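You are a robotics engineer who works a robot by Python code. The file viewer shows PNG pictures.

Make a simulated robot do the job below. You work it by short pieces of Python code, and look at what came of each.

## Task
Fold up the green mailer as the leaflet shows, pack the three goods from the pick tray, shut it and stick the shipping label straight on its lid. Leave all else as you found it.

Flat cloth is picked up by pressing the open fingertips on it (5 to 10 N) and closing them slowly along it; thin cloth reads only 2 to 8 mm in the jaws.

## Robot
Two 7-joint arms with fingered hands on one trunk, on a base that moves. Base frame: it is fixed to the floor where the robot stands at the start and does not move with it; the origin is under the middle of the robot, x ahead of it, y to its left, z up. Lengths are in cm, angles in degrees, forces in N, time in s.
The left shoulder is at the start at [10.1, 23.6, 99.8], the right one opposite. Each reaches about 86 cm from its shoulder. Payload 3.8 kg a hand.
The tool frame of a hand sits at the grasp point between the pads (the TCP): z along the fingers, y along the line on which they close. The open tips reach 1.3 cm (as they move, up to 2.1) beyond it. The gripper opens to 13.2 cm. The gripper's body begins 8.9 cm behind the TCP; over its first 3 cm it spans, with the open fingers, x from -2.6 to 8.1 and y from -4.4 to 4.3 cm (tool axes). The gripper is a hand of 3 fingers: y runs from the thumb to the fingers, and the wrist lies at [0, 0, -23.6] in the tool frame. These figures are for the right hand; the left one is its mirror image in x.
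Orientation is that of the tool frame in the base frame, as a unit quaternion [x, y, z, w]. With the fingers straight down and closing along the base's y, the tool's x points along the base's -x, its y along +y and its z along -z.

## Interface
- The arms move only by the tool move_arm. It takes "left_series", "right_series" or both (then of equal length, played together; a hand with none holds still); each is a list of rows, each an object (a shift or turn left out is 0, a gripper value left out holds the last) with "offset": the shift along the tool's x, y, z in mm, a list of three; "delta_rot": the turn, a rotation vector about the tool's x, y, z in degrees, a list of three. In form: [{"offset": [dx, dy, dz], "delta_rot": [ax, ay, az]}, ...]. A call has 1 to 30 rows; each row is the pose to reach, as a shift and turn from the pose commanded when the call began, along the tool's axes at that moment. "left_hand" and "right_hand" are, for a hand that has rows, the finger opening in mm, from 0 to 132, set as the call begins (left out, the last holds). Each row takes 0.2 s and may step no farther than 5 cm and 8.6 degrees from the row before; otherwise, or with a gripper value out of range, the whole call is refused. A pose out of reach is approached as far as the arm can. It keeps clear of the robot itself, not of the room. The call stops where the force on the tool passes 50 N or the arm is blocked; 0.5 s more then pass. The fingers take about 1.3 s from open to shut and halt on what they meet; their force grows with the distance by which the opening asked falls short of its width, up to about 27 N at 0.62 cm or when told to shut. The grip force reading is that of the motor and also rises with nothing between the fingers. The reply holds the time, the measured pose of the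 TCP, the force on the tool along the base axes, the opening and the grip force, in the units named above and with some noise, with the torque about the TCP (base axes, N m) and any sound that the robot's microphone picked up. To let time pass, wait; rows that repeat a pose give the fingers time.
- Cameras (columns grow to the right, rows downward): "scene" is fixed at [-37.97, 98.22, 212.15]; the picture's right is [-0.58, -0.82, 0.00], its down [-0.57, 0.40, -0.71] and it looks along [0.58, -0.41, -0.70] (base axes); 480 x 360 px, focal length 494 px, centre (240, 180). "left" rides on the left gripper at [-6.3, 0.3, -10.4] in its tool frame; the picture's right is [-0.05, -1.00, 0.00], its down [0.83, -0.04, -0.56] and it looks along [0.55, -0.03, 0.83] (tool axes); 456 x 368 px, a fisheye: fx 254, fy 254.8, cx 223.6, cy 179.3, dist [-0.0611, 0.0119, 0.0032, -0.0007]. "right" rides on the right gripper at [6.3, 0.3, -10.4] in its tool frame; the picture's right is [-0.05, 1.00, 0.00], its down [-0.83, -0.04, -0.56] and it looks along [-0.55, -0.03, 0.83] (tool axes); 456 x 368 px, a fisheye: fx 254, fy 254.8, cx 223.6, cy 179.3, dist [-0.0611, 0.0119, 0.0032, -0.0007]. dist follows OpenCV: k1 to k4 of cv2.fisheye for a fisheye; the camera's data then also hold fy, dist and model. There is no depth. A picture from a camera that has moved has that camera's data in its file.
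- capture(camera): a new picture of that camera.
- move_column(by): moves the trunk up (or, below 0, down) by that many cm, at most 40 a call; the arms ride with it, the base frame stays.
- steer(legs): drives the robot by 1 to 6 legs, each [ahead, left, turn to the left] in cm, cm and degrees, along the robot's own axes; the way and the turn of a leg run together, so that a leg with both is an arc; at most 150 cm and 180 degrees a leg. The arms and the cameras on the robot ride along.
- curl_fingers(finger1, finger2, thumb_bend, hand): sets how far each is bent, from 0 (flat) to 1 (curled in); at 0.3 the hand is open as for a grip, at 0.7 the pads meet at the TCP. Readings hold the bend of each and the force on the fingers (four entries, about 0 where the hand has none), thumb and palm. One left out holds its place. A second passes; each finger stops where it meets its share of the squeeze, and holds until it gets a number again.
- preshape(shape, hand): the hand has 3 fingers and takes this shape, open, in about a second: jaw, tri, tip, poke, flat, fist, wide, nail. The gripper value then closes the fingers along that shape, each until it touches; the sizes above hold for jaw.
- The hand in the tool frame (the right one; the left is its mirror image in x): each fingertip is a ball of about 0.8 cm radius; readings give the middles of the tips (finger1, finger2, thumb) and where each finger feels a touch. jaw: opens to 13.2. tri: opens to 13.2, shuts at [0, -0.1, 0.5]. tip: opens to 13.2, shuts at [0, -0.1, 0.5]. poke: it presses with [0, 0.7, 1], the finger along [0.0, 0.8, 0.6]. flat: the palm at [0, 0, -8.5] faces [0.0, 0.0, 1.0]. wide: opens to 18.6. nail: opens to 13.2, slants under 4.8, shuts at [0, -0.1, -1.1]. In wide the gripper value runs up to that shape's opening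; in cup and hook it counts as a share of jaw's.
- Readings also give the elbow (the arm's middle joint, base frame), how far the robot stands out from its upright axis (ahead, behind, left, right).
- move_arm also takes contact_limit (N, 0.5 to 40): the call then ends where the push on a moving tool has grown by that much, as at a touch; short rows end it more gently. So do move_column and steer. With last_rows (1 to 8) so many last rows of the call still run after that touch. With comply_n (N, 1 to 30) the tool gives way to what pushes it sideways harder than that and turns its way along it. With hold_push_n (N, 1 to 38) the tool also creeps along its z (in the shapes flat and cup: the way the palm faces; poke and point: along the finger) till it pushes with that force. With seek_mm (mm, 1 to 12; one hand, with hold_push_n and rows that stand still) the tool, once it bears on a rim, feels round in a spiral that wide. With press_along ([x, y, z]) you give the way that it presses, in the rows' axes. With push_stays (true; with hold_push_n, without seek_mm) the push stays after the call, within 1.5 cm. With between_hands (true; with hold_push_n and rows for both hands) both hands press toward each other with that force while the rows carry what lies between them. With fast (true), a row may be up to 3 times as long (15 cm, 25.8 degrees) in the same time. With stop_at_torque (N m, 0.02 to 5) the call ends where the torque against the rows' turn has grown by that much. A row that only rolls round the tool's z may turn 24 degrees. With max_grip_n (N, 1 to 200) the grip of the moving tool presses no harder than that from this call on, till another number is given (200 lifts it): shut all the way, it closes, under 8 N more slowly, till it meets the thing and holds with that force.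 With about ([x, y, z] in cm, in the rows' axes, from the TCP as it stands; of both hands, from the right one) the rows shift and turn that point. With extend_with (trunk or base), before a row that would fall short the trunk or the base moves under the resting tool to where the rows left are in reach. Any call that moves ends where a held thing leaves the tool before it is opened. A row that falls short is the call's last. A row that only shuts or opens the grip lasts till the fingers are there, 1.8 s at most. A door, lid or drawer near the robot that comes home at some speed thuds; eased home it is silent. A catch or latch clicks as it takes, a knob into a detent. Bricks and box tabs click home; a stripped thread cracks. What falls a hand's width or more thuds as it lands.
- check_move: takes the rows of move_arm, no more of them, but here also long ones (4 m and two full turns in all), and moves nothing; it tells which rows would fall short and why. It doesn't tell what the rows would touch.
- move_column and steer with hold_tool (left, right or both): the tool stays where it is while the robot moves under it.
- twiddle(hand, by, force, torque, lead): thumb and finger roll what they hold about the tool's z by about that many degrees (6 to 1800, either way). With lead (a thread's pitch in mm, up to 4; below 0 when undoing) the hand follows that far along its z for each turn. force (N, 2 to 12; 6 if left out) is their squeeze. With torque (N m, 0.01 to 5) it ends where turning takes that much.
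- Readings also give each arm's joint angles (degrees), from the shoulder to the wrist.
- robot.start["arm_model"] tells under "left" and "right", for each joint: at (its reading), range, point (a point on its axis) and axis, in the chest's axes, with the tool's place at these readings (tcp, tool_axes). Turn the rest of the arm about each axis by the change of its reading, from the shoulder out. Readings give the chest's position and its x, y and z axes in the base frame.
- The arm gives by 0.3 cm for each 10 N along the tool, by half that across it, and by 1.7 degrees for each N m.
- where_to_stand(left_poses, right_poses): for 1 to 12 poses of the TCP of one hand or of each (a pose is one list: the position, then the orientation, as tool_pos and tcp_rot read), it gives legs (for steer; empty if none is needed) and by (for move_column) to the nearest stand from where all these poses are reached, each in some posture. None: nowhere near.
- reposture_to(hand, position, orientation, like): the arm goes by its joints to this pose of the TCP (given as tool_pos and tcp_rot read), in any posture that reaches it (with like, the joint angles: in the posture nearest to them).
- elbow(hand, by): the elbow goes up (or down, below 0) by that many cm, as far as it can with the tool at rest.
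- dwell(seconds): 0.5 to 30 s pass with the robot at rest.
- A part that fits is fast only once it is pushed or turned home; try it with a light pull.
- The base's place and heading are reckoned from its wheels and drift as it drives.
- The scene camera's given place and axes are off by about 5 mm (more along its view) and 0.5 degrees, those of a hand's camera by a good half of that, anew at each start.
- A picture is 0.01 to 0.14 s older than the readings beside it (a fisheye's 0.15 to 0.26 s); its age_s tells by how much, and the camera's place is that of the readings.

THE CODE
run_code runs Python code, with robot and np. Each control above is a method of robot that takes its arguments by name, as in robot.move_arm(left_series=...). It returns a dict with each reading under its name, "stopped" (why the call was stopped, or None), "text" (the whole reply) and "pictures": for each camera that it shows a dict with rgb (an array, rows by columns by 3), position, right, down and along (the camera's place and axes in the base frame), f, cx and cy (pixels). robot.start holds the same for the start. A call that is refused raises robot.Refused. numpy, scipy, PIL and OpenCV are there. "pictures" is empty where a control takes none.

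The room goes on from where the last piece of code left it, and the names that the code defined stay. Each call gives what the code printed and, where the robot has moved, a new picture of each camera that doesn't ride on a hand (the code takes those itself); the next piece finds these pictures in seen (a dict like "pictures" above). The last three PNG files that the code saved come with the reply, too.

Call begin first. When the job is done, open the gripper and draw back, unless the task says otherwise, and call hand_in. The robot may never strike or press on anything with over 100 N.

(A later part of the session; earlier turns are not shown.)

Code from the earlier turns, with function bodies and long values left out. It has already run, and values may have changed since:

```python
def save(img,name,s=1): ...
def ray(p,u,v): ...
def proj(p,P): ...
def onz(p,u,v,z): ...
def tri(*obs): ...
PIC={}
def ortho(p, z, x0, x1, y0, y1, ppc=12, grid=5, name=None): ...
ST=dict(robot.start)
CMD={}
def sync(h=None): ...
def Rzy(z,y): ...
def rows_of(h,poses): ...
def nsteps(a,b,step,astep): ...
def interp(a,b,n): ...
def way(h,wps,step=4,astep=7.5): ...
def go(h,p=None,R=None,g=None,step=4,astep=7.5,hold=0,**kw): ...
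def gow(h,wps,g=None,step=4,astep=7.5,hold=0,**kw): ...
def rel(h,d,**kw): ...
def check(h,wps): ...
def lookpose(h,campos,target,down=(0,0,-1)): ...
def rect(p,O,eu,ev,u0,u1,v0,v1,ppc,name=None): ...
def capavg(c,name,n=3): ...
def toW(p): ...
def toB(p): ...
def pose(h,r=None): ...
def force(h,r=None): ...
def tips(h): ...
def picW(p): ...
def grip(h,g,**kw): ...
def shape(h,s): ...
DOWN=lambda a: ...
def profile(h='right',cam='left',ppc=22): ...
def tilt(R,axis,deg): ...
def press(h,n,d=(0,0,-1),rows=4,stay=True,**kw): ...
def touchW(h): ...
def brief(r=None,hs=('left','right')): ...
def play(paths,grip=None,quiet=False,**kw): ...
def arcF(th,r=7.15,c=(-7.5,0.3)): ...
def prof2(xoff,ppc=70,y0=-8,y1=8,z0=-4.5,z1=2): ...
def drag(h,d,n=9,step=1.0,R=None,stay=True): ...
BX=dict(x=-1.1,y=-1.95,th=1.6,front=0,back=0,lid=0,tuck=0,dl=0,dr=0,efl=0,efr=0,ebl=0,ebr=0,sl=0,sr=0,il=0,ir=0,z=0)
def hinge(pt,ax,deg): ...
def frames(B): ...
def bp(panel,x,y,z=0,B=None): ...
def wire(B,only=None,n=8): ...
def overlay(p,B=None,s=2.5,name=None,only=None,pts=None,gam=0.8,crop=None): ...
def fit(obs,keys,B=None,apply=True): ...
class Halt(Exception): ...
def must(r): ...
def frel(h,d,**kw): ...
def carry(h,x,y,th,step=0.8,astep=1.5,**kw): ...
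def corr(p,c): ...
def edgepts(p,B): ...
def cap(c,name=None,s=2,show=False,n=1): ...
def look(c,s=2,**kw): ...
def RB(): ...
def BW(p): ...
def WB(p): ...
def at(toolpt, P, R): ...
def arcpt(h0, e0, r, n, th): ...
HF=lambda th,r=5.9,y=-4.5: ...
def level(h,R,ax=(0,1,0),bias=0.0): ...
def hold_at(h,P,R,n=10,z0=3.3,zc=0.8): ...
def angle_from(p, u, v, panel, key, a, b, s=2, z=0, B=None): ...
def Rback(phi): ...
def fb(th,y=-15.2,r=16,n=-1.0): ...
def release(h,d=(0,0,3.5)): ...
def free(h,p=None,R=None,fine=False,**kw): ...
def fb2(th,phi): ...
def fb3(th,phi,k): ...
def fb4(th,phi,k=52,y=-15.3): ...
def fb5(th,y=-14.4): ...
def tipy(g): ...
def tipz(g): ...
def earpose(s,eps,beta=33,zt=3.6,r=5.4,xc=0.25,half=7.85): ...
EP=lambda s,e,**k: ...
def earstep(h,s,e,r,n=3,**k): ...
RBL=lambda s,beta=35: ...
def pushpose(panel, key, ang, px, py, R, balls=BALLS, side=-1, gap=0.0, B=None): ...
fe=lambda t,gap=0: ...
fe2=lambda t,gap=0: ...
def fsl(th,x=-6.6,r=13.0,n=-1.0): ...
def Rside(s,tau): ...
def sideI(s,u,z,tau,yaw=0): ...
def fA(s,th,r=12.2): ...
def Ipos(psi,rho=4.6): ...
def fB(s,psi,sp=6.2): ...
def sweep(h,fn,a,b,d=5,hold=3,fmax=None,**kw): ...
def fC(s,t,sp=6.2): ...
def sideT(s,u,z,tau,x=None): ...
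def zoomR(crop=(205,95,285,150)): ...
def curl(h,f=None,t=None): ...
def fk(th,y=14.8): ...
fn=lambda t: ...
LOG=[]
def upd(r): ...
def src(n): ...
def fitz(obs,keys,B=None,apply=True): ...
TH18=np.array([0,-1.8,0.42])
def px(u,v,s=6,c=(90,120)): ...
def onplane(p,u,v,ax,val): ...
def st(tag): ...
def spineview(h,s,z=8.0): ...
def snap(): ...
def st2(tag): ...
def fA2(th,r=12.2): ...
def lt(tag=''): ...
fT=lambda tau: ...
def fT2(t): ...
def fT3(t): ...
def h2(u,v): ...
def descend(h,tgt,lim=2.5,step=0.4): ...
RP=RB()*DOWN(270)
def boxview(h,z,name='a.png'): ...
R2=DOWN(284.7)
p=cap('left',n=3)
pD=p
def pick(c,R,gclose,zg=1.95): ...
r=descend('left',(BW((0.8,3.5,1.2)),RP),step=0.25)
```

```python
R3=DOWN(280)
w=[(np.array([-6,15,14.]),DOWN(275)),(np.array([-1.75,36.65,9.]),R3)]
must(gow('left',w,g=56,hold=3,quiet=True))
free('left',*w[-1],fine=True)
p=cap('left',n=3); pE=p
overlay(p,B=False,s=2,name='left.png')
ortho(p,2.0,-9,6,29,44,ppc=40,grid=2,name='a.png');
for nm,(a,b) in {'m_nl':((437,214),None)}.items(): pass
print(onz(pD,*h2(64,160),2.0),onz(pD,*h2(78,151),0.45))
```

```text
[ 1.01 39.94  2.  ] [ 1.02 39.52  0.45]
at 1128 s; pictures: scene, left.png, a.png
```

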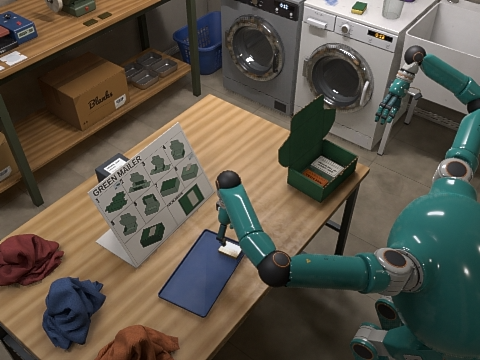

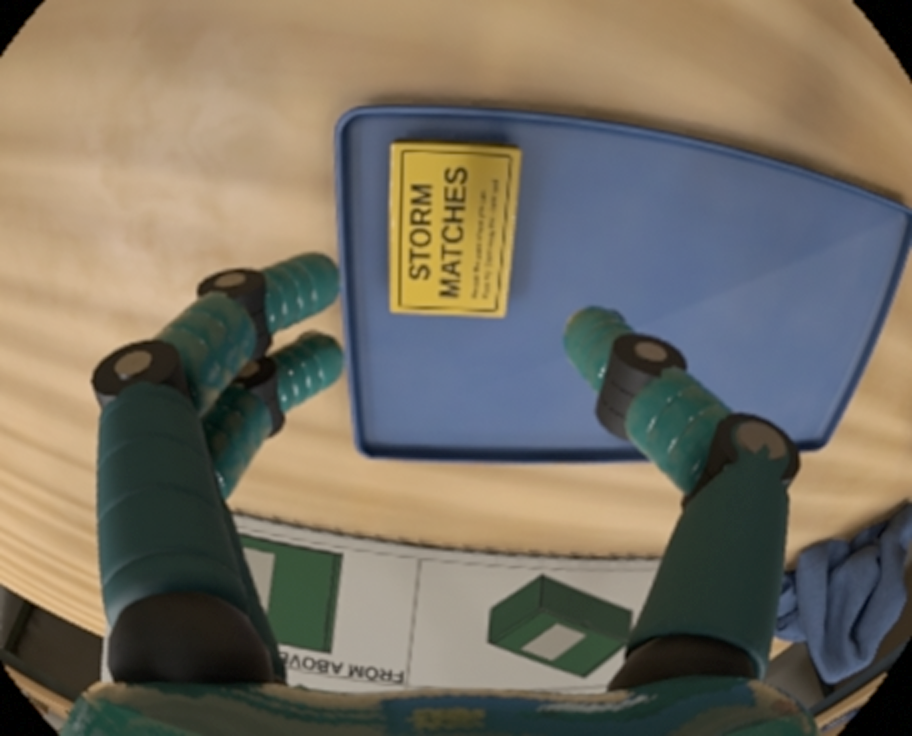

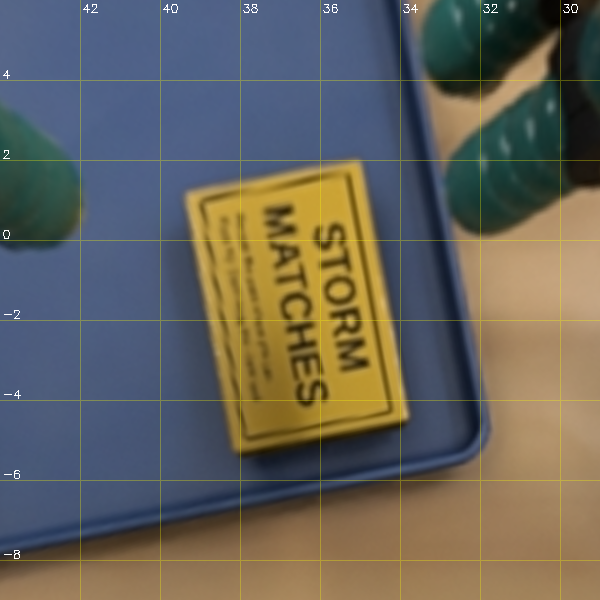

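```python
grip('left',52,n=4,quiet=True)
pick((-1.62,36.7),DOWN(280.6),33)
cap('left','h',n=1); save(PIC['h']['rgb'],'a.png',1.5)
if 3.4<ST['left_width']<4.8:
    w=[(np.array([-4,32,13.5]),DOWN(278)),(BW((-2,14,13.5)),RP),(BW((0.5,-3.7,13.0)),RP)]
    must(gow('left',w,step=3,hold=2))
    look('left',2,gam=0.7,only=['base','front','back','sl','sr','il','ir','lid']);
```

```text
touch z 1.819999999999993 [None, array([ 0.2 , 33.29,  0.89]), None]
L p [-1.54 36.54  1.87] z [-0.  0. -1.] y [ 0.18 -0.98 -0.  ] F [-0.2  0.1  0.2] w 4.23 ff [5.1, 5.6, 10.5, 0.0] T [array([-2.28, 34.09,  1.35]), array([-0.02, 34.59,  1.36]), array([-2.03, 38.84,  1.59])]
L p [-1.61 36.6   4.84] z [-0.  0. -1.] y [ 0.18 -0.98 -0.  ] F [ 0.4 -0.1 -0. ] w 4.23 ff [5.0, 5.6, 10.7, 0.0] T [array([-2.4 , 34.12,  4.33]), array([-0.08, 34.66,  4.36]), array([-2.04, 38.86,  4.38])]
   >> ['left hand out of reach, approached as far as the arm can: row 21 (row 21: the arm is stretched; short by 2.2 cm and 0.0 degrees)']
  [left off by 1.95 cm 0.5 deg] chest axes: [[0.8071, 0.2436, -0.5379], [-0.2889, 0.9574, 0.0], [0.515, 0.1554, 0.843]]
L p [ -6.46 -14.96  12.57] z [ 0.    0.01 -1.  ] y [-0.07 -1.   -0.01] F [-1.2 -0.8  0.6] w 4.21 ff [4.9, 5.4, 10.4, 0.1] T [array([ -7.82, -17.14,  12.01]), array([ -5.49, -17.15,  12.07]), array([ -6.34, -12.59,  12.2 ])]
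at 1142 s; pictures: scene, a.png, left.png
```

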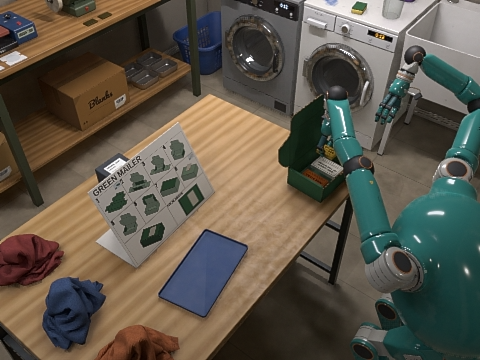

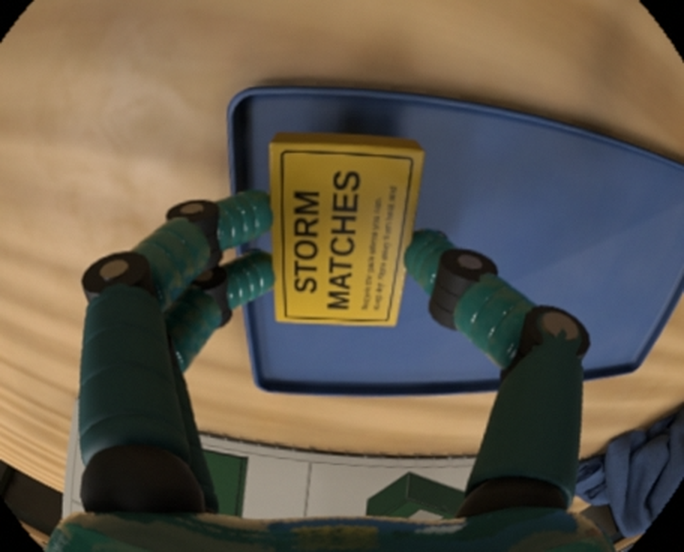

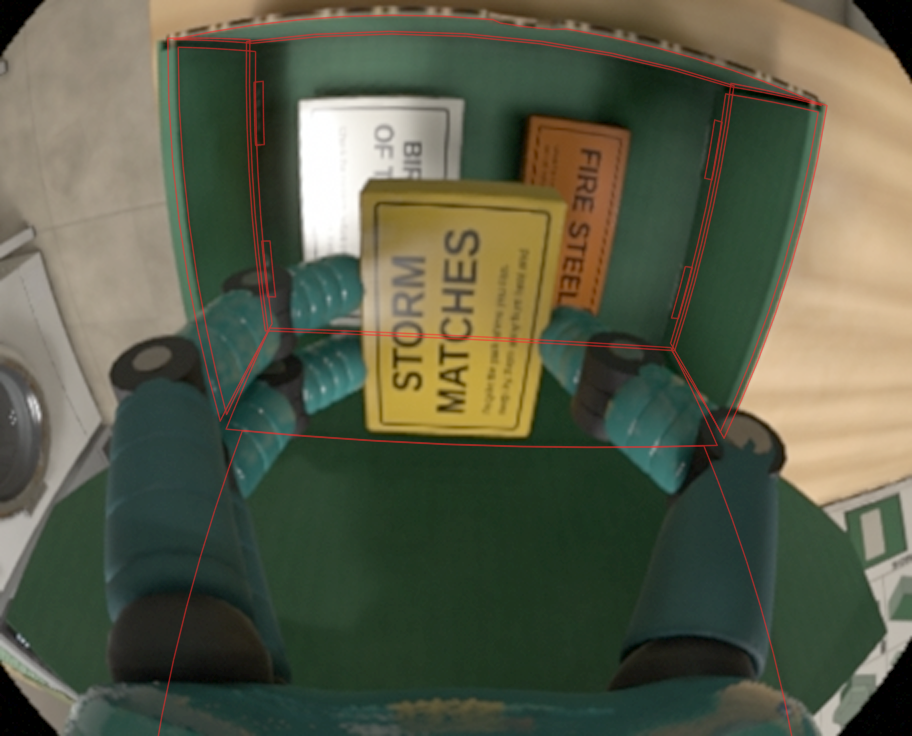

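```python
c=check('left',[(BW((0.3,-2.6,8.5)),RP),(BW((0.3,-3.7,5.2)),RP),(BW((0.3,-3.7,3.2)),RP)])
free('left',BW((0.3,-2.4,8.5)),RP,step=1.5)
free('left',BW((0.3,-3.7,5.0)),RP,step=1.2,fine=True)
print(WB(pose('left')[0]))
r=descend('left',(BW((0.3,-3.7,2.7)),RP),step=0.25); print(WB(pose('left')[0]),force('left').round(1),r['stopped'])
grip('left',55,n=4,quiet=True)
release('left',(0,0.3,3.0))
free('left',BW((-1,-1,10)),RP)
free('left',BW((-1,2,13.5)),RP,g=90,hold=2)
boxview('left',1.8); look('left',2,gam=0.7,B=False);
```

```text
every row is in reach
left fingertips at the last pose, as now bent (base frame): [[56.5, -13.1, 82.8], [58.9, -12.6, 82.8], [56.4, -7.2, 82.9]]
[ 0.25 -3.61  5.01]
[ 0.19 -3.81  3.45] [ 0.4 -0.2  0.9] stopped in row 9 (left hand): the force on the tool changed by as much as was asked; the commanded pose now lies on the row's line, as far along as the tool got
at 1151 s; pictures: scene, a.png, left.png
```

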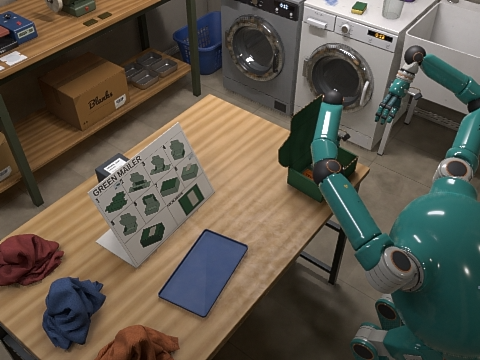

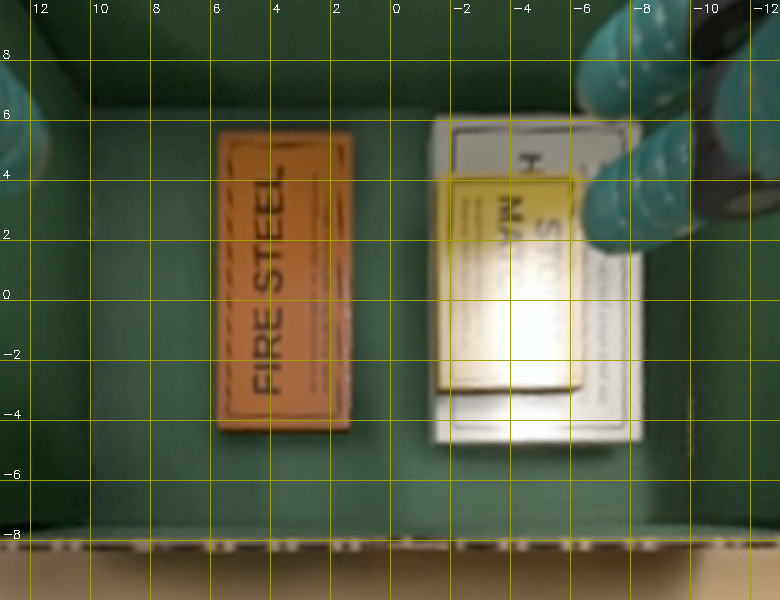

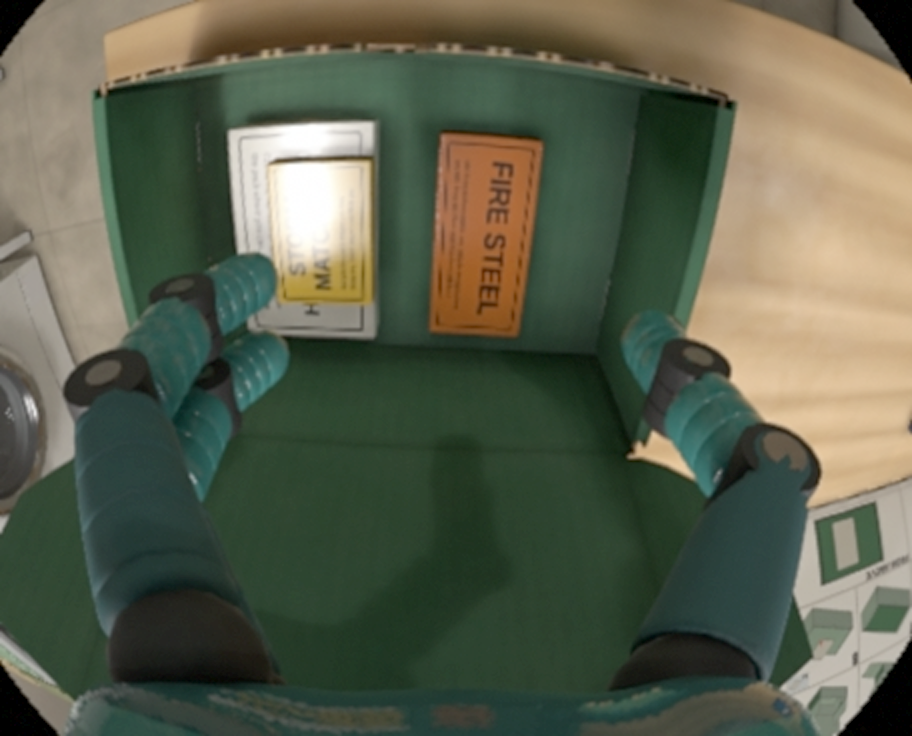

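```python
free('left',(-14,12,22),tilt(DOWN(230),(0,1,0),-20),g=80)
free('right',(-20,-26,24),RB()*Rside(-1,30))
r=upd(robot.steer(legs=[[0,-16,0]])); sync(); print(r['robot x, y, heading'],toW(np.array([*r['robot x, y, heading'][:2],80])))
free('left',*at((0,0,0),(-7,5,23),tilt(DOWN(180),(0,1,0),-40)),fine=True)
free('right',*at((0,0,0),(-3,-20,14),Rside(-1,60)),fine=True)
look('left',2,gam=0.7); look('right',2,gam=0.7);
```

```text
[4.52, -20.66, 16.9] [-59.88 -11.75   0.  ]
at 1162 s; pictures: scene, left.png, right.png
```

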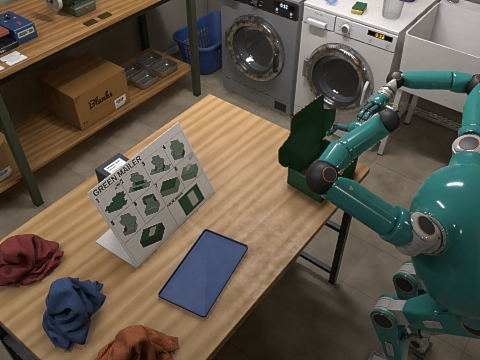

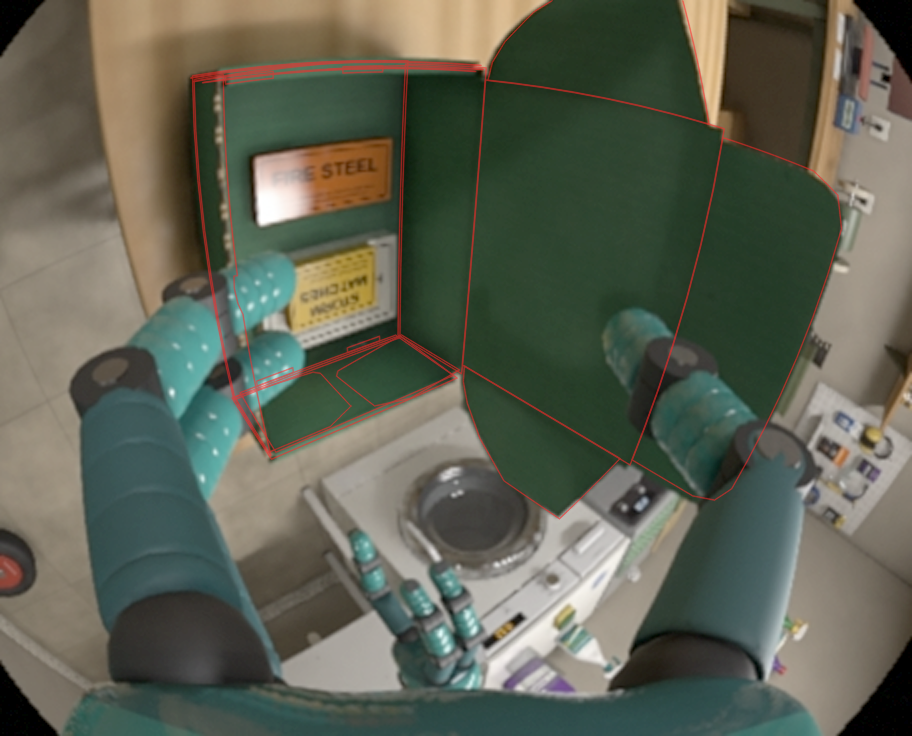

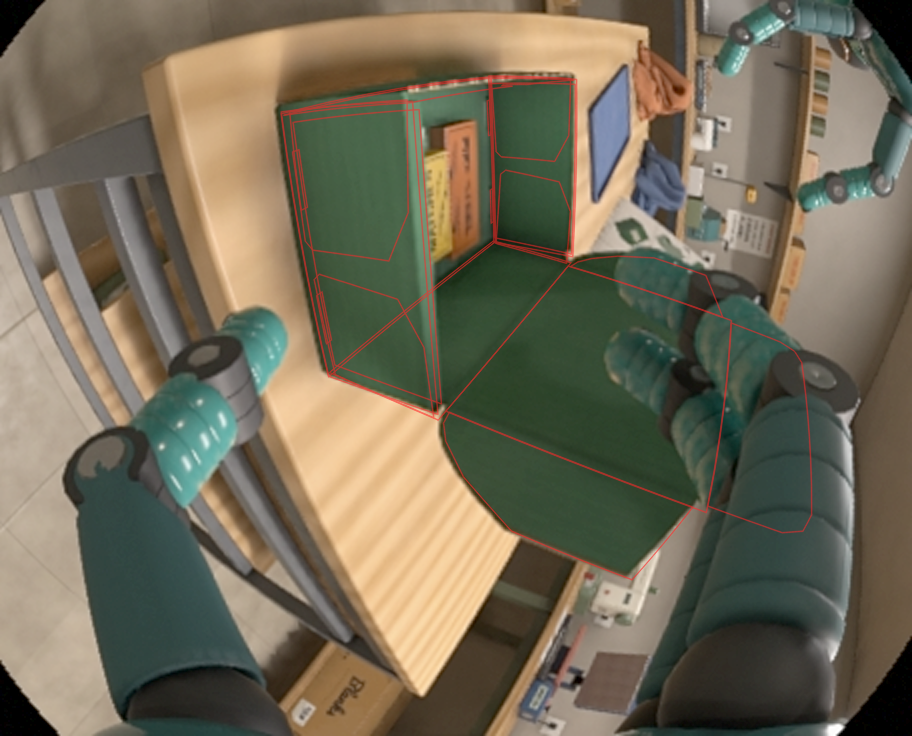

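```python
BX['x']-=0.15
def tuckpose(t,lead,y=4.0,r=5.0,lid=0,back=None,out=0.0,base=180):
    B=dict(BX,tuck=t,lid=lid); 
    if back is not None: B['back']=back
    P=WB(bp('tuck',29.9+r,y,-0.14,B)); a=B['back']-90+lid+t
    return at((0,0,0.35+out),P,tilt(DOWN(base),(0,1,0),-(a+lead)))
for base in (180,0):
    print('base',base)
    check('left',[at((0,0,0),(0,4,33),tilt(DOWN(base),(0,1,0),-35)),tuckpose(0,22,out=4,base=base),tuckpose(0,22,base=base),tuckpose(30,18,base=base),tuckpose(60,8,base=base),tuckpose(100,0,base=base)])
print(ST['left_joint angles'],ST['trunk travel left (down, up)'])
```

```text
base 180
every row is in reach
left fingertips at the last pose, as now bent (base frame): [[59.9, -0.5, 97.3], [60.4, -2.9, 97.2], [59.3, -1.9, 106.9]]
base 0
every row is in reach
left fingertips at the last pose, as now bent (base frame): [[59.7, -3.0, 106.7], [59.2, -0.7, 106.8], [60.0, -1.7, 97.1]]
[146.1, 57.4, -66.6, 124.3, -93.6, 99.4, 94.4] [-30.0, 18.1]
at 1162 s; pictures: scene
```

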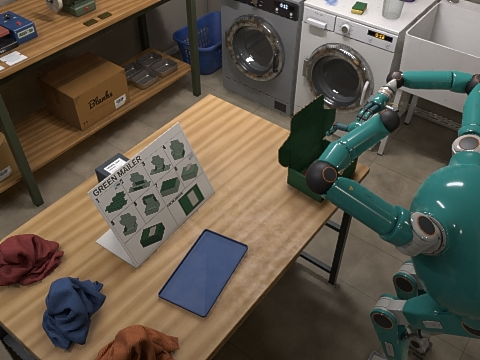

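```python
Rr=Rside(-1,66)
grip('right',18,n=6,quiet=True)
free('right',*at(TH18,(-3.0,-13.8,7.6),Rr))
free('right',*at(TH18,(-3.0,-12.65,6.5),Rr),fine=True)
r=descend('right',at(TH18,(-3.0,-12.65,4.9),Rr),lim=1.5,step=0.3)
r=press('right',10,rows=8); print([WB(t).round(2) for t in tips('right')])
free('left',*at((0,0,0),(0,4,33),tilt(DOWN(180),(0,1,0),-35)),g=40)
free('left',*tuckpose(0,22,out=4.5),fine=True)
look('left',2,gam=0.7); look('right',2,gam=0.7);
```

```text
>> ['heard: click, click']
R p [-10.38 -25.16   7.03] z [ 0.06  0.91 -0.4 ] y [0.03 0.4  0.92] F [-0.3 -0.7  7.5] w 1.69 ff [6.1, 5.2, 0.0, 0.0] T [array([-11.55, -23.72,   7.98]), array([ -9.2 , -23.88,   7.87]), None]
  ** heard click, click
  *** heard: click, click
[array([ -4.03, -10.93,   8.48]), array([ -1.65, -10.98,   8.44]), array([ -2.84, -12.45,   5.22])]
   >> ['heard: click, click']
  *** heard: click, click
at 1175 s; pictures: scene, left.png, right.png
```

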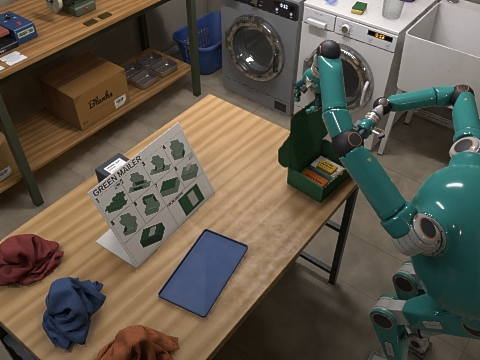

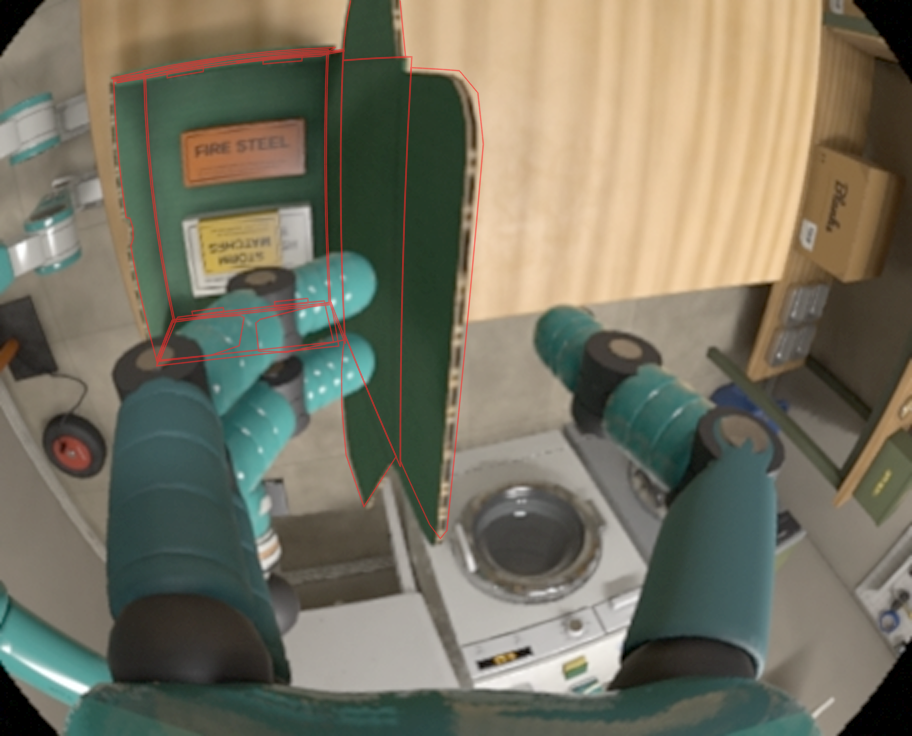

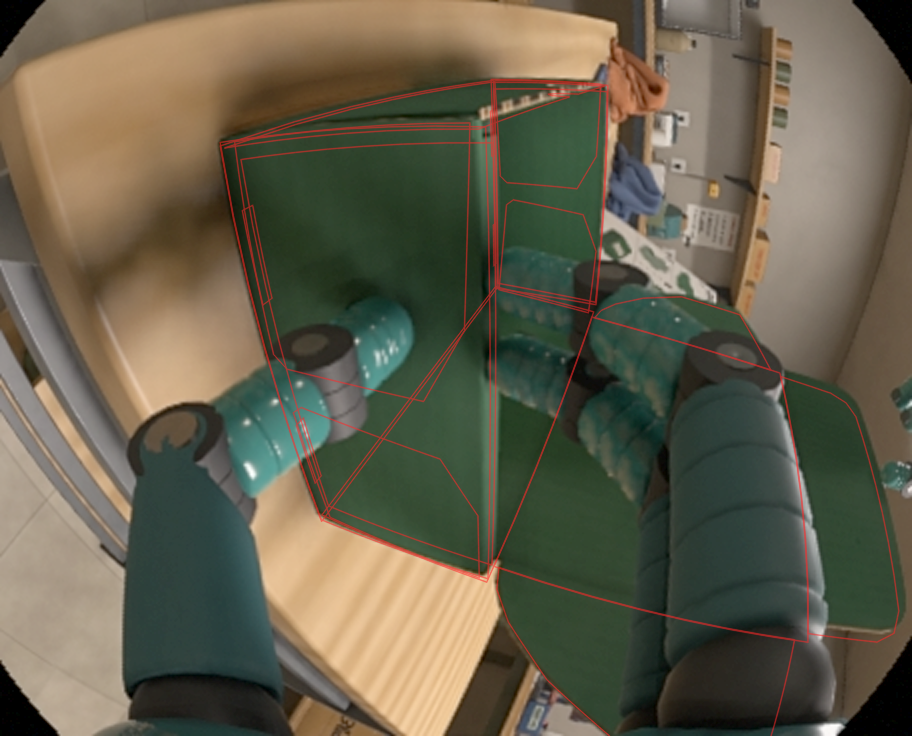

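```python
def ev(tag,r):
    print('%.1f'%r['t'],tag,'FR',force('right').round(1),'tips',[WB(t).round(2) for t in tips('right')],r.get('heard'))
for i in range(4):
    r=upd(robot.dwell(seconds=2)); ev('dwell',r)
for n in (6,3,6,10,14,10,6,3):
    R_=CMD['right'][1]
    r=play({'right':[CMD['right']]*8},quiet=True,hold_push_n=n,press_along=R_.inv().apply([0,0,-1.]).tolist(),push_stays=True); ev(n,r)
    r=upd(robot.dwell(seconds=2)); ev('dwell',r)
print([(t,l) for t,l in LOG if 'click' in str(l)])
```

```text
1177.0 dwell FR [-0.8  0.1  9.8] tips [array([ -4.02, -11.23,   8.59]), array([ -1.72, -11.18,   8.58]), array([ -3.  , -12.65,   5.4 ])] None
1179.0 dwell FR [-0.9  0.6 10.2] tips [array([ -4.02, -11.23,   8.6 ]), array([ -1.72, -11.18,   8.59]), array([ -3.  , -12.65,   5.41])] None
1181.0 dwell FR [-0.6  0.1 10.2] tips [array([ -4.02, -11.26,   8.6 ]), array([ -1.81, -11.13,   8.53]), array([ -2.99, -12.68,   5.41])] None
1183.0 dwell FR [-0.7  0.5 10.6] tips [array([ -4.02, -11.22,   8.6 ]), array([ -1.79, -11.12,   8.57]), array([ -2.99, -12.65,   5.41])] None
1185.0 6 FR [0.3 0.8 7. ] tips [array([ -4.23, -11.18,   8.52]), array([ -1.73, -11.21,   8.53]), array([ -3.02, -12.66,   5.42])] None
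1187.0 dwell FR [0.2 0.3 5.2] tips [array([ -4.19, -11.14,   8.5 ]), array([ -1.83, -11.07,   8.5 ]), array([ -3.06, -12.57,   5.36])] None
1189.1 3 FR [-0.1 -0.2  3.9] tips [array([ -4.23, -11.22,   8.62]), array([ -1.87, -11.15,   8.61]), array([ -3.1 , -12.66,   5.48])] None
1191.1 dwell FR [ 0.1 -0.5  3. ] tips [array([ -4.28, -11.13,   8.52]), array([ -1.86, -11.19,   8.59]), array([ -3.1 , -12.7 ,   5.46])] None
1193.2 6 FR [-0.1 -0.5  4.8] tips [array([ -4.17, -11.15,   8.6 ]), array([ -1.79, -11.09,   8.58]), array([ -3.07, -12.68,   5.3 ])] None
1195.2 dwell FR [ 0.2 -0.1  7. ] tips [array([ -4.21, -11.22,   8.34]), array([ -1.87, -11.32,   8.43]), array([ -3.1 , -12.73,   5.33])] None
1197.3 10 FR [ 0.1 -0.5  8.6] tips [array([ -4.13, -11.06,   8.34]), array([ -1.7 , -11.1 ,   8.33]), array([ -2.96, -12.61,   5.08])] None
1199.3 dwell FR [-0.  -0.3 10.6] tips [array([ -4.17, -11.2 ,   8.56]), array([ -1.74, -11.14,   8.54]), array([ -3.03, -12.61,   5.38])] None
1201.4 14 FR [-0.2 -0.4 13.1] tips [array([ -4.16, -11.1 ,   8.43]), array([ -1.72, -11.06,   8.46]), array([ -3.  , -12.59,   5.21])] None
1203.4 dwell FR [-0.1 -0.3 14.2] tips [array([ -4.12, -11.15,   8.49]), array([ -1.72, -11.11,   8.5 ]), array([ -2.98, -12.62,   5.33])] None
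1205.5 10 FR [ 0.   0.3 10.8] tips [array([ -4.14, -11.12,   8.42]), array([ -1.75, -11.2 ,   8.52]), array([ -2.95, -12.58,   5.35])] None
1207.5 dwell FR [-0.  -0.7  8.8] tips [array([ -4.21, -11.08,   8.47]), array([ -1.8 , -11.1 ,   8.45]), array([ -3.08, -12.57,   5.3 ])] None
1209.3 6 FR [-0.2 -0.2  7.4] tips [array([ -4.18, -11.27,   8.26]), array([ -1.77, -11.18,   8.29]), array([ -3.02, -12.61,   5.23])] None
1211.3 dwell FR [ 0.  -0.4  5.6] tips [array([ -4.24, -11.33,   8.46]), array([ -1.81, -11.26,   8.5 ]), array([ -3.05, -12.77,   5.37])] None
1213.4 3 FR [ 0.1 -0.3  3.9] tips [array([ -4.09, -11.11,   8.64]), array([ -1.7 , -11.17,   8.64]), array([ -2.93, -12.68,   5.51])] None
1215.4 dwell FR [ 0.1 -0.3  2.7] tips [array([ -4.09, -11.29,   8.63]), array([ -1.7 , -11.17,   8.6 ]), array([ -2.93, -12.68,   5.47])] None
[(895.9, ['heard: click, click']), (903.8, ['heard: click, click']), (1019.8, ['heard: click, click']), (1025.3, ['heard: click, click']), (1170.6, ['heard: click, click']), (1172.0, ['heard: click, click'])]
at 1215 s; pictures: scene
```

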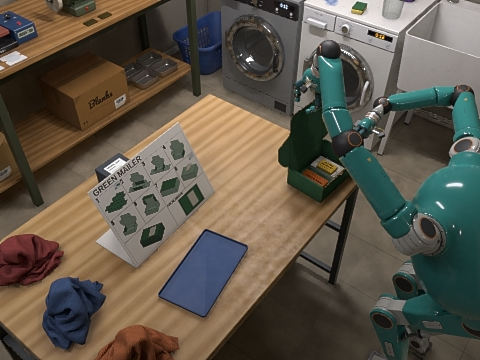

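```python
def dragq(d,n):
    p,R0=CMD['right']; ps=way('right',[(p+RB().apply(d),None)],0.05,3); ps+=[ps[-1]]*4
    return play({'right':ps},quiet=True,hold_push_n=n,press_along=R0.inv().apply([0,0,-1.]).tolist(),push_stays=True)
r=dragq([0,0,0],10); ev('start',r)
for d in (0.15,0.15,0.15,-0.15,-0.15,-0.15,-0.15,-0.15,-0.15,0.15,0.15,0.15):
    r=dragq([0,d,0],10); ev(d,r)
    if abs(force('right')[1])>5.5: print('big')
```

```text
1216.9 start FR [-0.  -1.3  6.6] tips [array([ -4.16, -11.22,   8.36]), array([ -1.71, -11.27,   8.45]), array([ -3.  , -12.74,   5.07])] None
1218.7 0.15 FR [-1.  -1.9 11.2] tips [array([ -4.33, -11.15,   8.44]), array([ -1.96, -11.09,   8.46]), array([ -3.18, -12.55,   5.24])] None
1220.6 0.15 FR [-0.8 -2.7 10.1] tips [array([ -4.13, -10.99,   8.33]), array([ -1.72, -10.94,   8.39]), array([ -2.99, -12.42,   5.28])] None
1222.5 0.15 FR [-0.6 -4.   9.5] tips [array([ -4.16, -10.81,   8.53]), array([ -1.81, -10.84,   8.58]), array([ -3.03, -12.33,   5.28])] None
1224.4 -0.15 FR [ 0.2 -1.2 10. ] tips [array([ -4.04, -10.96,   8.49]), array([ -1.69, -11.04,   8.46]), array([ -2.92, -12.43,   5.27])] None
1226.2 -0.15 FR [0.6 0.2 9.8] tips [array([ -4.  , -10.92,   8.47]), array([ -1.65, -10.99,   8.44]), array([ -2.88, -12.39,   5.25])] None
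1227.8 -0.15 FR [0.2 1.9 9.9] tips [array([ -4.06, -11.08,   8.53]), array([ -1.71, -11.16,   8.5 ]), array([ -2.93, -12.55,   5.31])] None
1229.6 -0.15 FR [ 0.7  2.4 10. ] tips [array([ -4.18, -11.08,   8.51]), array([ -1.77, -11.21,   8.51]), array([ -3.  , -12.61,   5.32])] None
1231.2 -0.15 FR [0.8 3.4 9.9] tips [array([ -4.12, -11.27,   8.31]), array([ -1.74, -11.3 ,   8.45]), array([ -2.97, -12.7 ,   5.26])] None
1232.8 -0.15 FR [0.  3.3 9.7] tips [array([ -4.08, -11.38,   8.29]), array([ -1.7 , -11.41,   8.43]), array([ -2.93, -12.81,   5.24])] None
1234.4 0.15 FR [ 0.7  2.7 10. ] tips [array([ -4.14, -11.47,   8.33]), array([ -1.76, -11.5 ,   8.47]), array([ -2.99, -12.9 ,   5.28])] None
1236.2 0.15 FR [0.4 1.1 9.9] tips [array([ -4.13, -11.4 ,   8.39]), array([ -1.75, -11.43,   8.53]), array([ -2.98, -12.83,   5.34])] None
1237.8 0.15 FR [-0.2 -0.6  9.7] tips [array([ -4.12, -11.37,   8.38]), array([ -1.74, -11.4 ,   8.52]), array([ -2.97, -12.8 ,   5.33])] None
at 1238 s; pictures: scene
```

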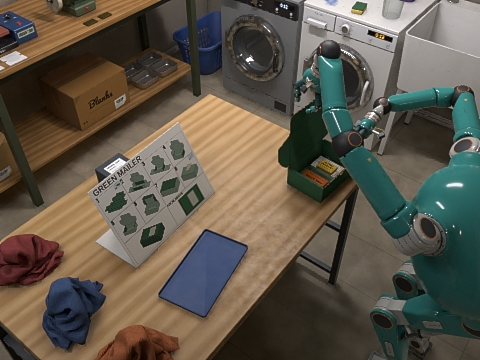

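```python
r=dragq([0,0.1,0],4); ev('ease',r)
r=release('right',(0,0,1.2))
free('right',*at(TH18,(0,-12.45,6.5),Rr),fine=True)
spineview('right',-1,7.9) if False else None
look('right',2,gam=0.7)
r=descend('right',at(TH18,(0,-12.45,4.9),Rr),lim=1.5,step=0.2)
for n in (4,8,12,16,20):
    r=dragq([0,0,0],n); ev(n,r); print('     ',ST['right_finger forces'],[None if t is None else WB(t).round(2) for t in touchW('right') or []])
```

```text
1239.5 ease FR [-0.1 -0.   5.1] tips [array([ -4.17, -11.03,   8.48]), array([ -1.72, -11.07,   8.52]), array([ -2.96, -12.45,   5.4 ])] None
1245.8 4 FR [ 0.2 -1.5  3.2] tips [array([ -1.16, -10.85,   8.49]), array([  1.24, -10.83,   8.56]), array([  0.03, -12.34,   5.59])] None
      [2.0, 1.5, 0.0, 0.1, 0.1, 0.0] [array([ -1.17, -10.73,   7.91]), array([  1.2 , -10.75,   7.89]), None]
R p [ -7.52 -25.19   7.14] z [ 0.06  0.91 -0.4 ] y [0.03 0.4  0.92] F [-0.  -1.6  5. ] w 1.97 ff [1.6, 1.3, 0.1, 0.0] T [array([ -8.63, -23.8 ,   7.95]), array([ -6.29, -23.96,   7.81]), None]
  ** stopped in row 4 (right hand) the held thing left the tool; the commanded pose is now the measured one
STOPPED: stopped in row 4 (right hand): the held thing left the tool; the commanded pose is now the measured one
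1247.1 8 FR [-0.  -1.6  5. ] tips [array([ -1.29, -10.95,   8.52]), array([  1.19, -10.83,   8.63]), array([ -0.01, -12.42,   5.32])] None
      [1.6, 1.3, 0.1, 0.0, 0.1, 0.0] [array([ -1.23, -10.78,   7.95]), array([  1.12, -10.78,   7.81]), None]
1248.6 12 FR [-0.5 -1.5  8.8] tips [array([ -1.11, -10.88,   8.4 ]), array([  1.32, -10.84,   8.47]), array([  0.15, -12.46,   5.11])] None
      [6.0, 5.8, 0.0, 0.0, 0.0, 0.1] [array([ -1.04, -10.76,   7.95]), array([  1.16, -10.85,   7.81]), None]
1250.1 16 FR [-0.7 -0.8 15.4] tips [array([ -1.1 , -10.97,   8.4 ]), array([  1.31, -10.94,   8.4 ]), array([  0.05, -12.42,   5.08])] None
      [8.2, 7.9, 0.1, 0.0, 0.0, 0.0] [array([ -1.23, -10.85,   7.88]), array([  1.17, -10.9 ,   7.8 ]), None]
1251.6 20 FR [-1.1 -1.5 19.5] tips [array([ -1.12, -10.88,   8.37]), array([  1.31, -10.93,   8.43]), array([  0.07, -12.41,   5.11])] None
      [11.3, 8.7, 0.0, 0.1, 0.0, 0.0] [array([ -1.17, -10.83,   7.82]), array([  1.26, -10.86,   7.84]), None]
at 1252 s; pictures: scene, right.png
```

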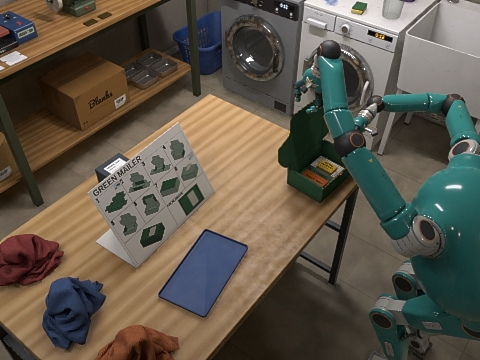

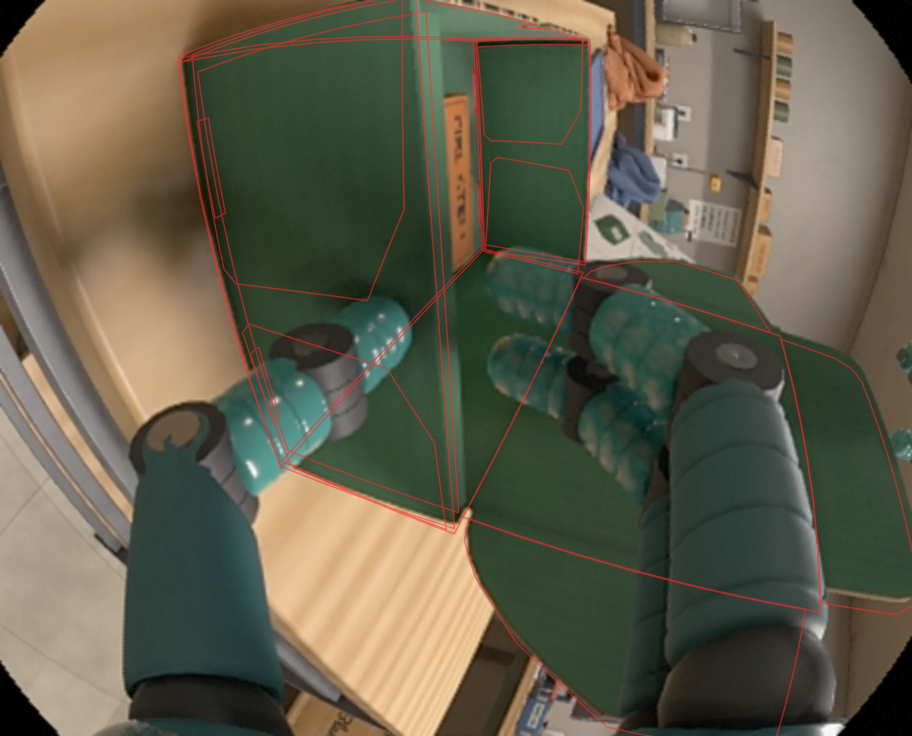

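```python
r=upd(robot.dwell(seconds=30)); ev('dwell',r)
r=dragq([0,0,0],12); ev(12,r)
p=cap('left',n=2); 
tp=tuckpose(0,22); 
# tuck edge seen ~0.25 cm nearer than the model
free('left',tp[0]+RB().apply([-0.2,0,0]),tp[1],step=1.5,fine=True)
r=grip('left',0,n=10,max_grip_n=200); print([WB(t).round(2) for t in tips('left')],WB(bp('tuck',34.9,4,-0.14)))
look('left',2,gam=0.7); look('right',2,gam=0.7);
```

```text
1281.6 dwell FR [-0.7 -0.6 20.3] tips [array([ -1.12, -10.99,   8.32]), array([  1.26, -10.99,   8.31]), array([  0.13, -12.4 ,   5.16])] None
1283.1 12 FR [-0.7 -0.2 14.9] tips [array([ -1.01, -11.05,   8.42]), array([  1.42, -11.02,   8.43]), array([  0.2 , -12.4 ,   5.41])] None
L p [ 3.44 -9.8  27.6 ] z [ 0.28 -0.02 -0.96] y [-0.96  0.07 -0.28] F [-0.7 -0.1  0.1] w 0.05 ff [11.9, 12.3, 23.5, 0.1] T [array([ 3.41, -8.64, 26.98]), array([  3.33, -10.92,  26.9 ]), array([ 3.7 , -9.82, 27.46])]
[array([ 9.31,  5.21, 26.93]), array([ 9.38,  2.85, 26.9 ]), array([10.82,  4.07, 27.44])] [10.29  4.   27.33]
at 1291 s; pictures: scene, left.png, right.png
```

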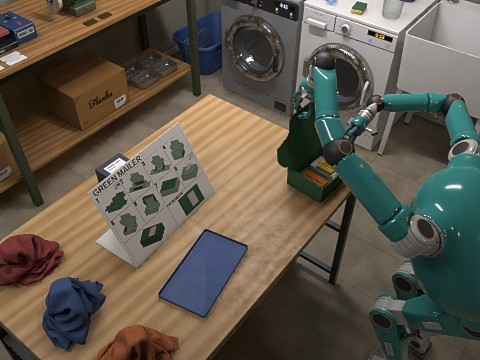

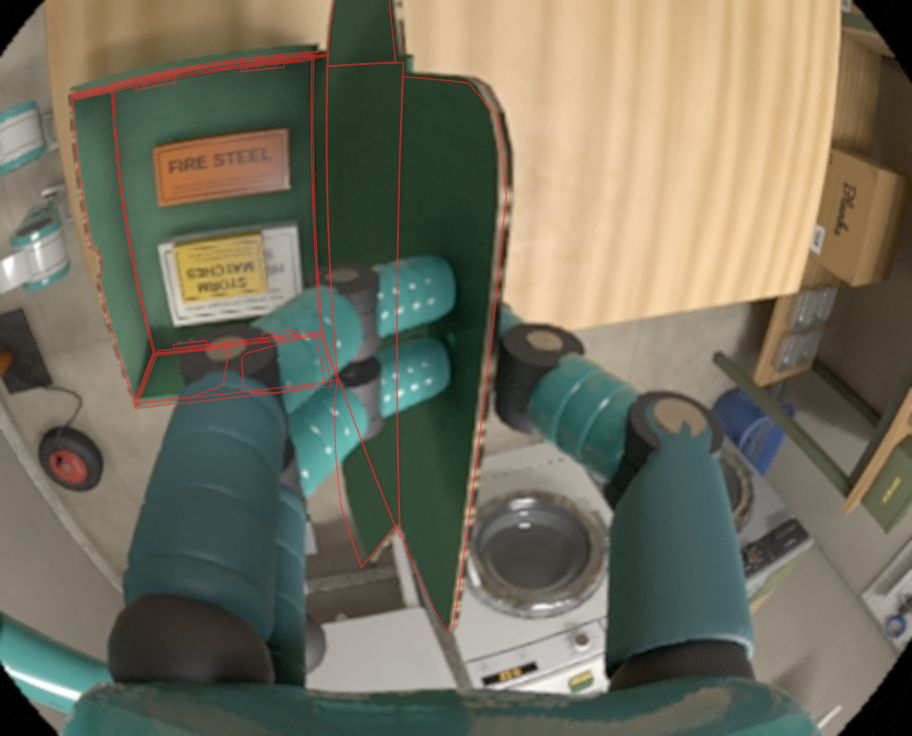

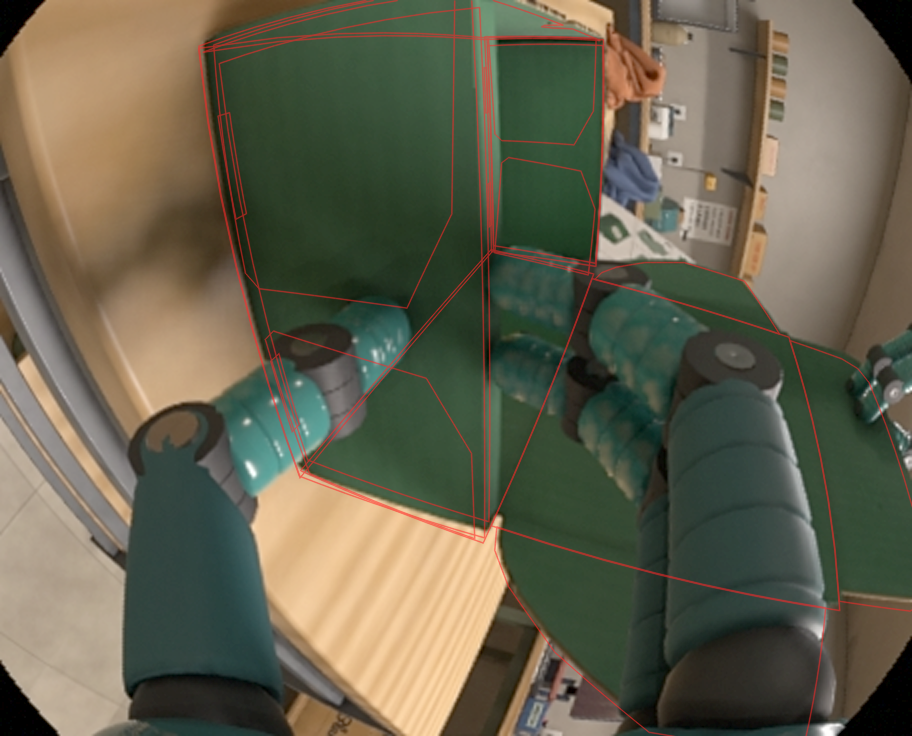

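```python
def ft(t):
    p_,R_=tuckpose(t,np.interp(t,[0,30,70,100],[22,20,8,0]),r=4.85); return p_+RB().apply([-0.2,0,0]),R_
for a,b in((0,20),(20,32),(32,45)):
    sweep('left',ft,a,b,d=3)
BX['tuck']=45
look('left',2,gam=0.7); look('right',2,gam=0.7);
```

```text
20 F [-1.31 -1.57  2.21] ff [13.7, 14.2, 0.0, 0.1, 27.4, 0.0] T [array([ 8.3,  5.4, 26.7]), array([ 8.2,  3. , 26.7]), array([ 8.4,  4.2, 27.6])]
   32 F [-1.59 -1.22  3.31] ff [13.2, 14.9, 0.0, 0.0, 28.1, 0.0] T [array([ 7.6,  5.1, 26.4]), array([ 7.6,  2.9, 26.3]), array([ 7.5,  3.9, 27.3])]
   45 F [-1.73 -2.22  6.12] ff [12.1, 13.4, 0.0, 0.0, 27.8, 0.0] T [array([ 6.7,  5.2, 26.1]), array([ 6.8,  2.9, 26.1]), array([ 6.6,  4. , 26.8])]
at 1296 s; pictures: scene, left.png, right.png
```

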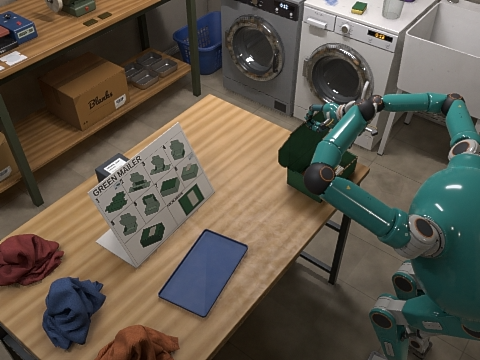

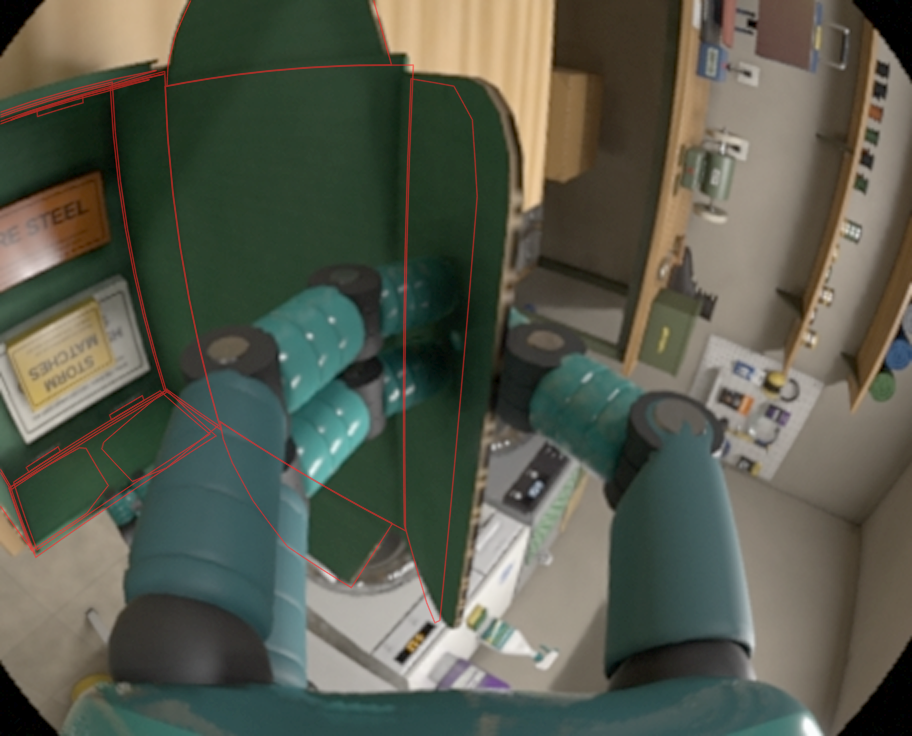

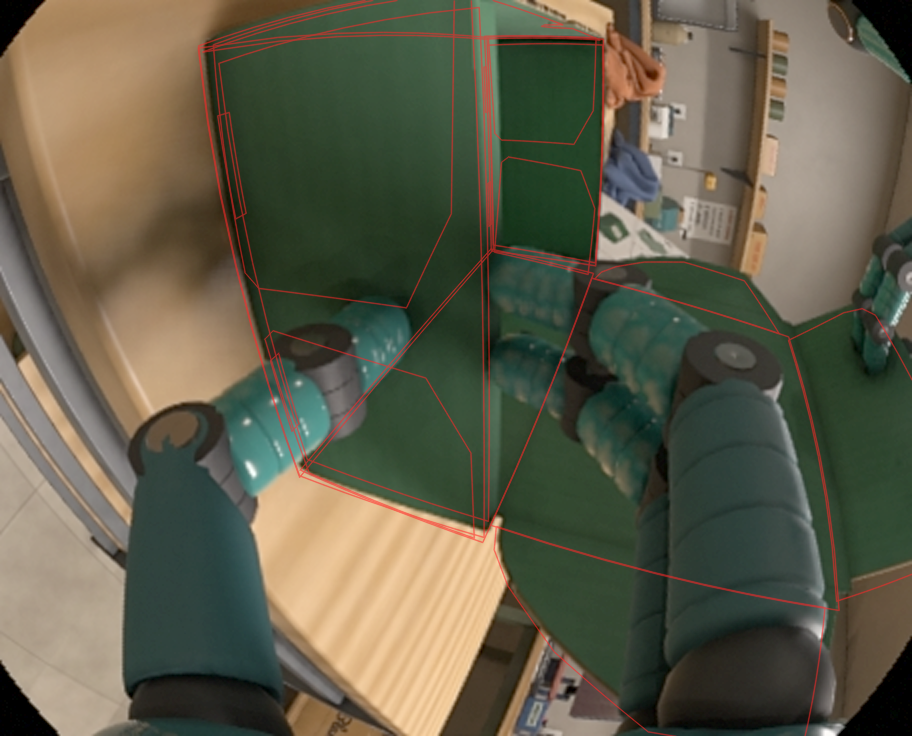

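```python
def ft2(t):
    p_,R_=tuckpose(t,np.interp(t,[45,70,100],[15.5,3,-6]),r=4.85); return p_+RB().apply([-0.2,0,0]),R_
for a,b in((45,60),(60,80),(80,100)):
    sweep('left',ft2,a,b,d=3)
BX['tuck']=100
look('left',2,gam=0.7); look('right',2,gam=0.7);
```

```text
60 F [-0.98 -1.78  6.27] ff [10.6, 12.8, 0.1, 0.0, 27.0, 0.0] T [array([ 5.9,  5.2, 25.4]), array([ 5.9,  2.9, 25.3]), array([ 5.7,  4.2, 25.8])]
   80 F [-1.16 -1.1   4.45] ff [10.9, 12.1, 0.0, 0.0, 26.9, 0.0] T [array([ 5. ,  5.1, 23.7]), array([ 4.9,  2.7, 23.7]), array([ 4.9,  3.9, 24.1])]
  100 F [-0.75 -0.6   4.21] ff [10.8, 12.4, 0.1, 0.0, 27.1, 0.1] T [array([ 4.7,  5.3, 22.1]), array([ 4.8,  3. , 22.1]), array([ 4.6,  4.3, 22.5])]
at 1302 s; pictures: scene, left.png, right.png
```

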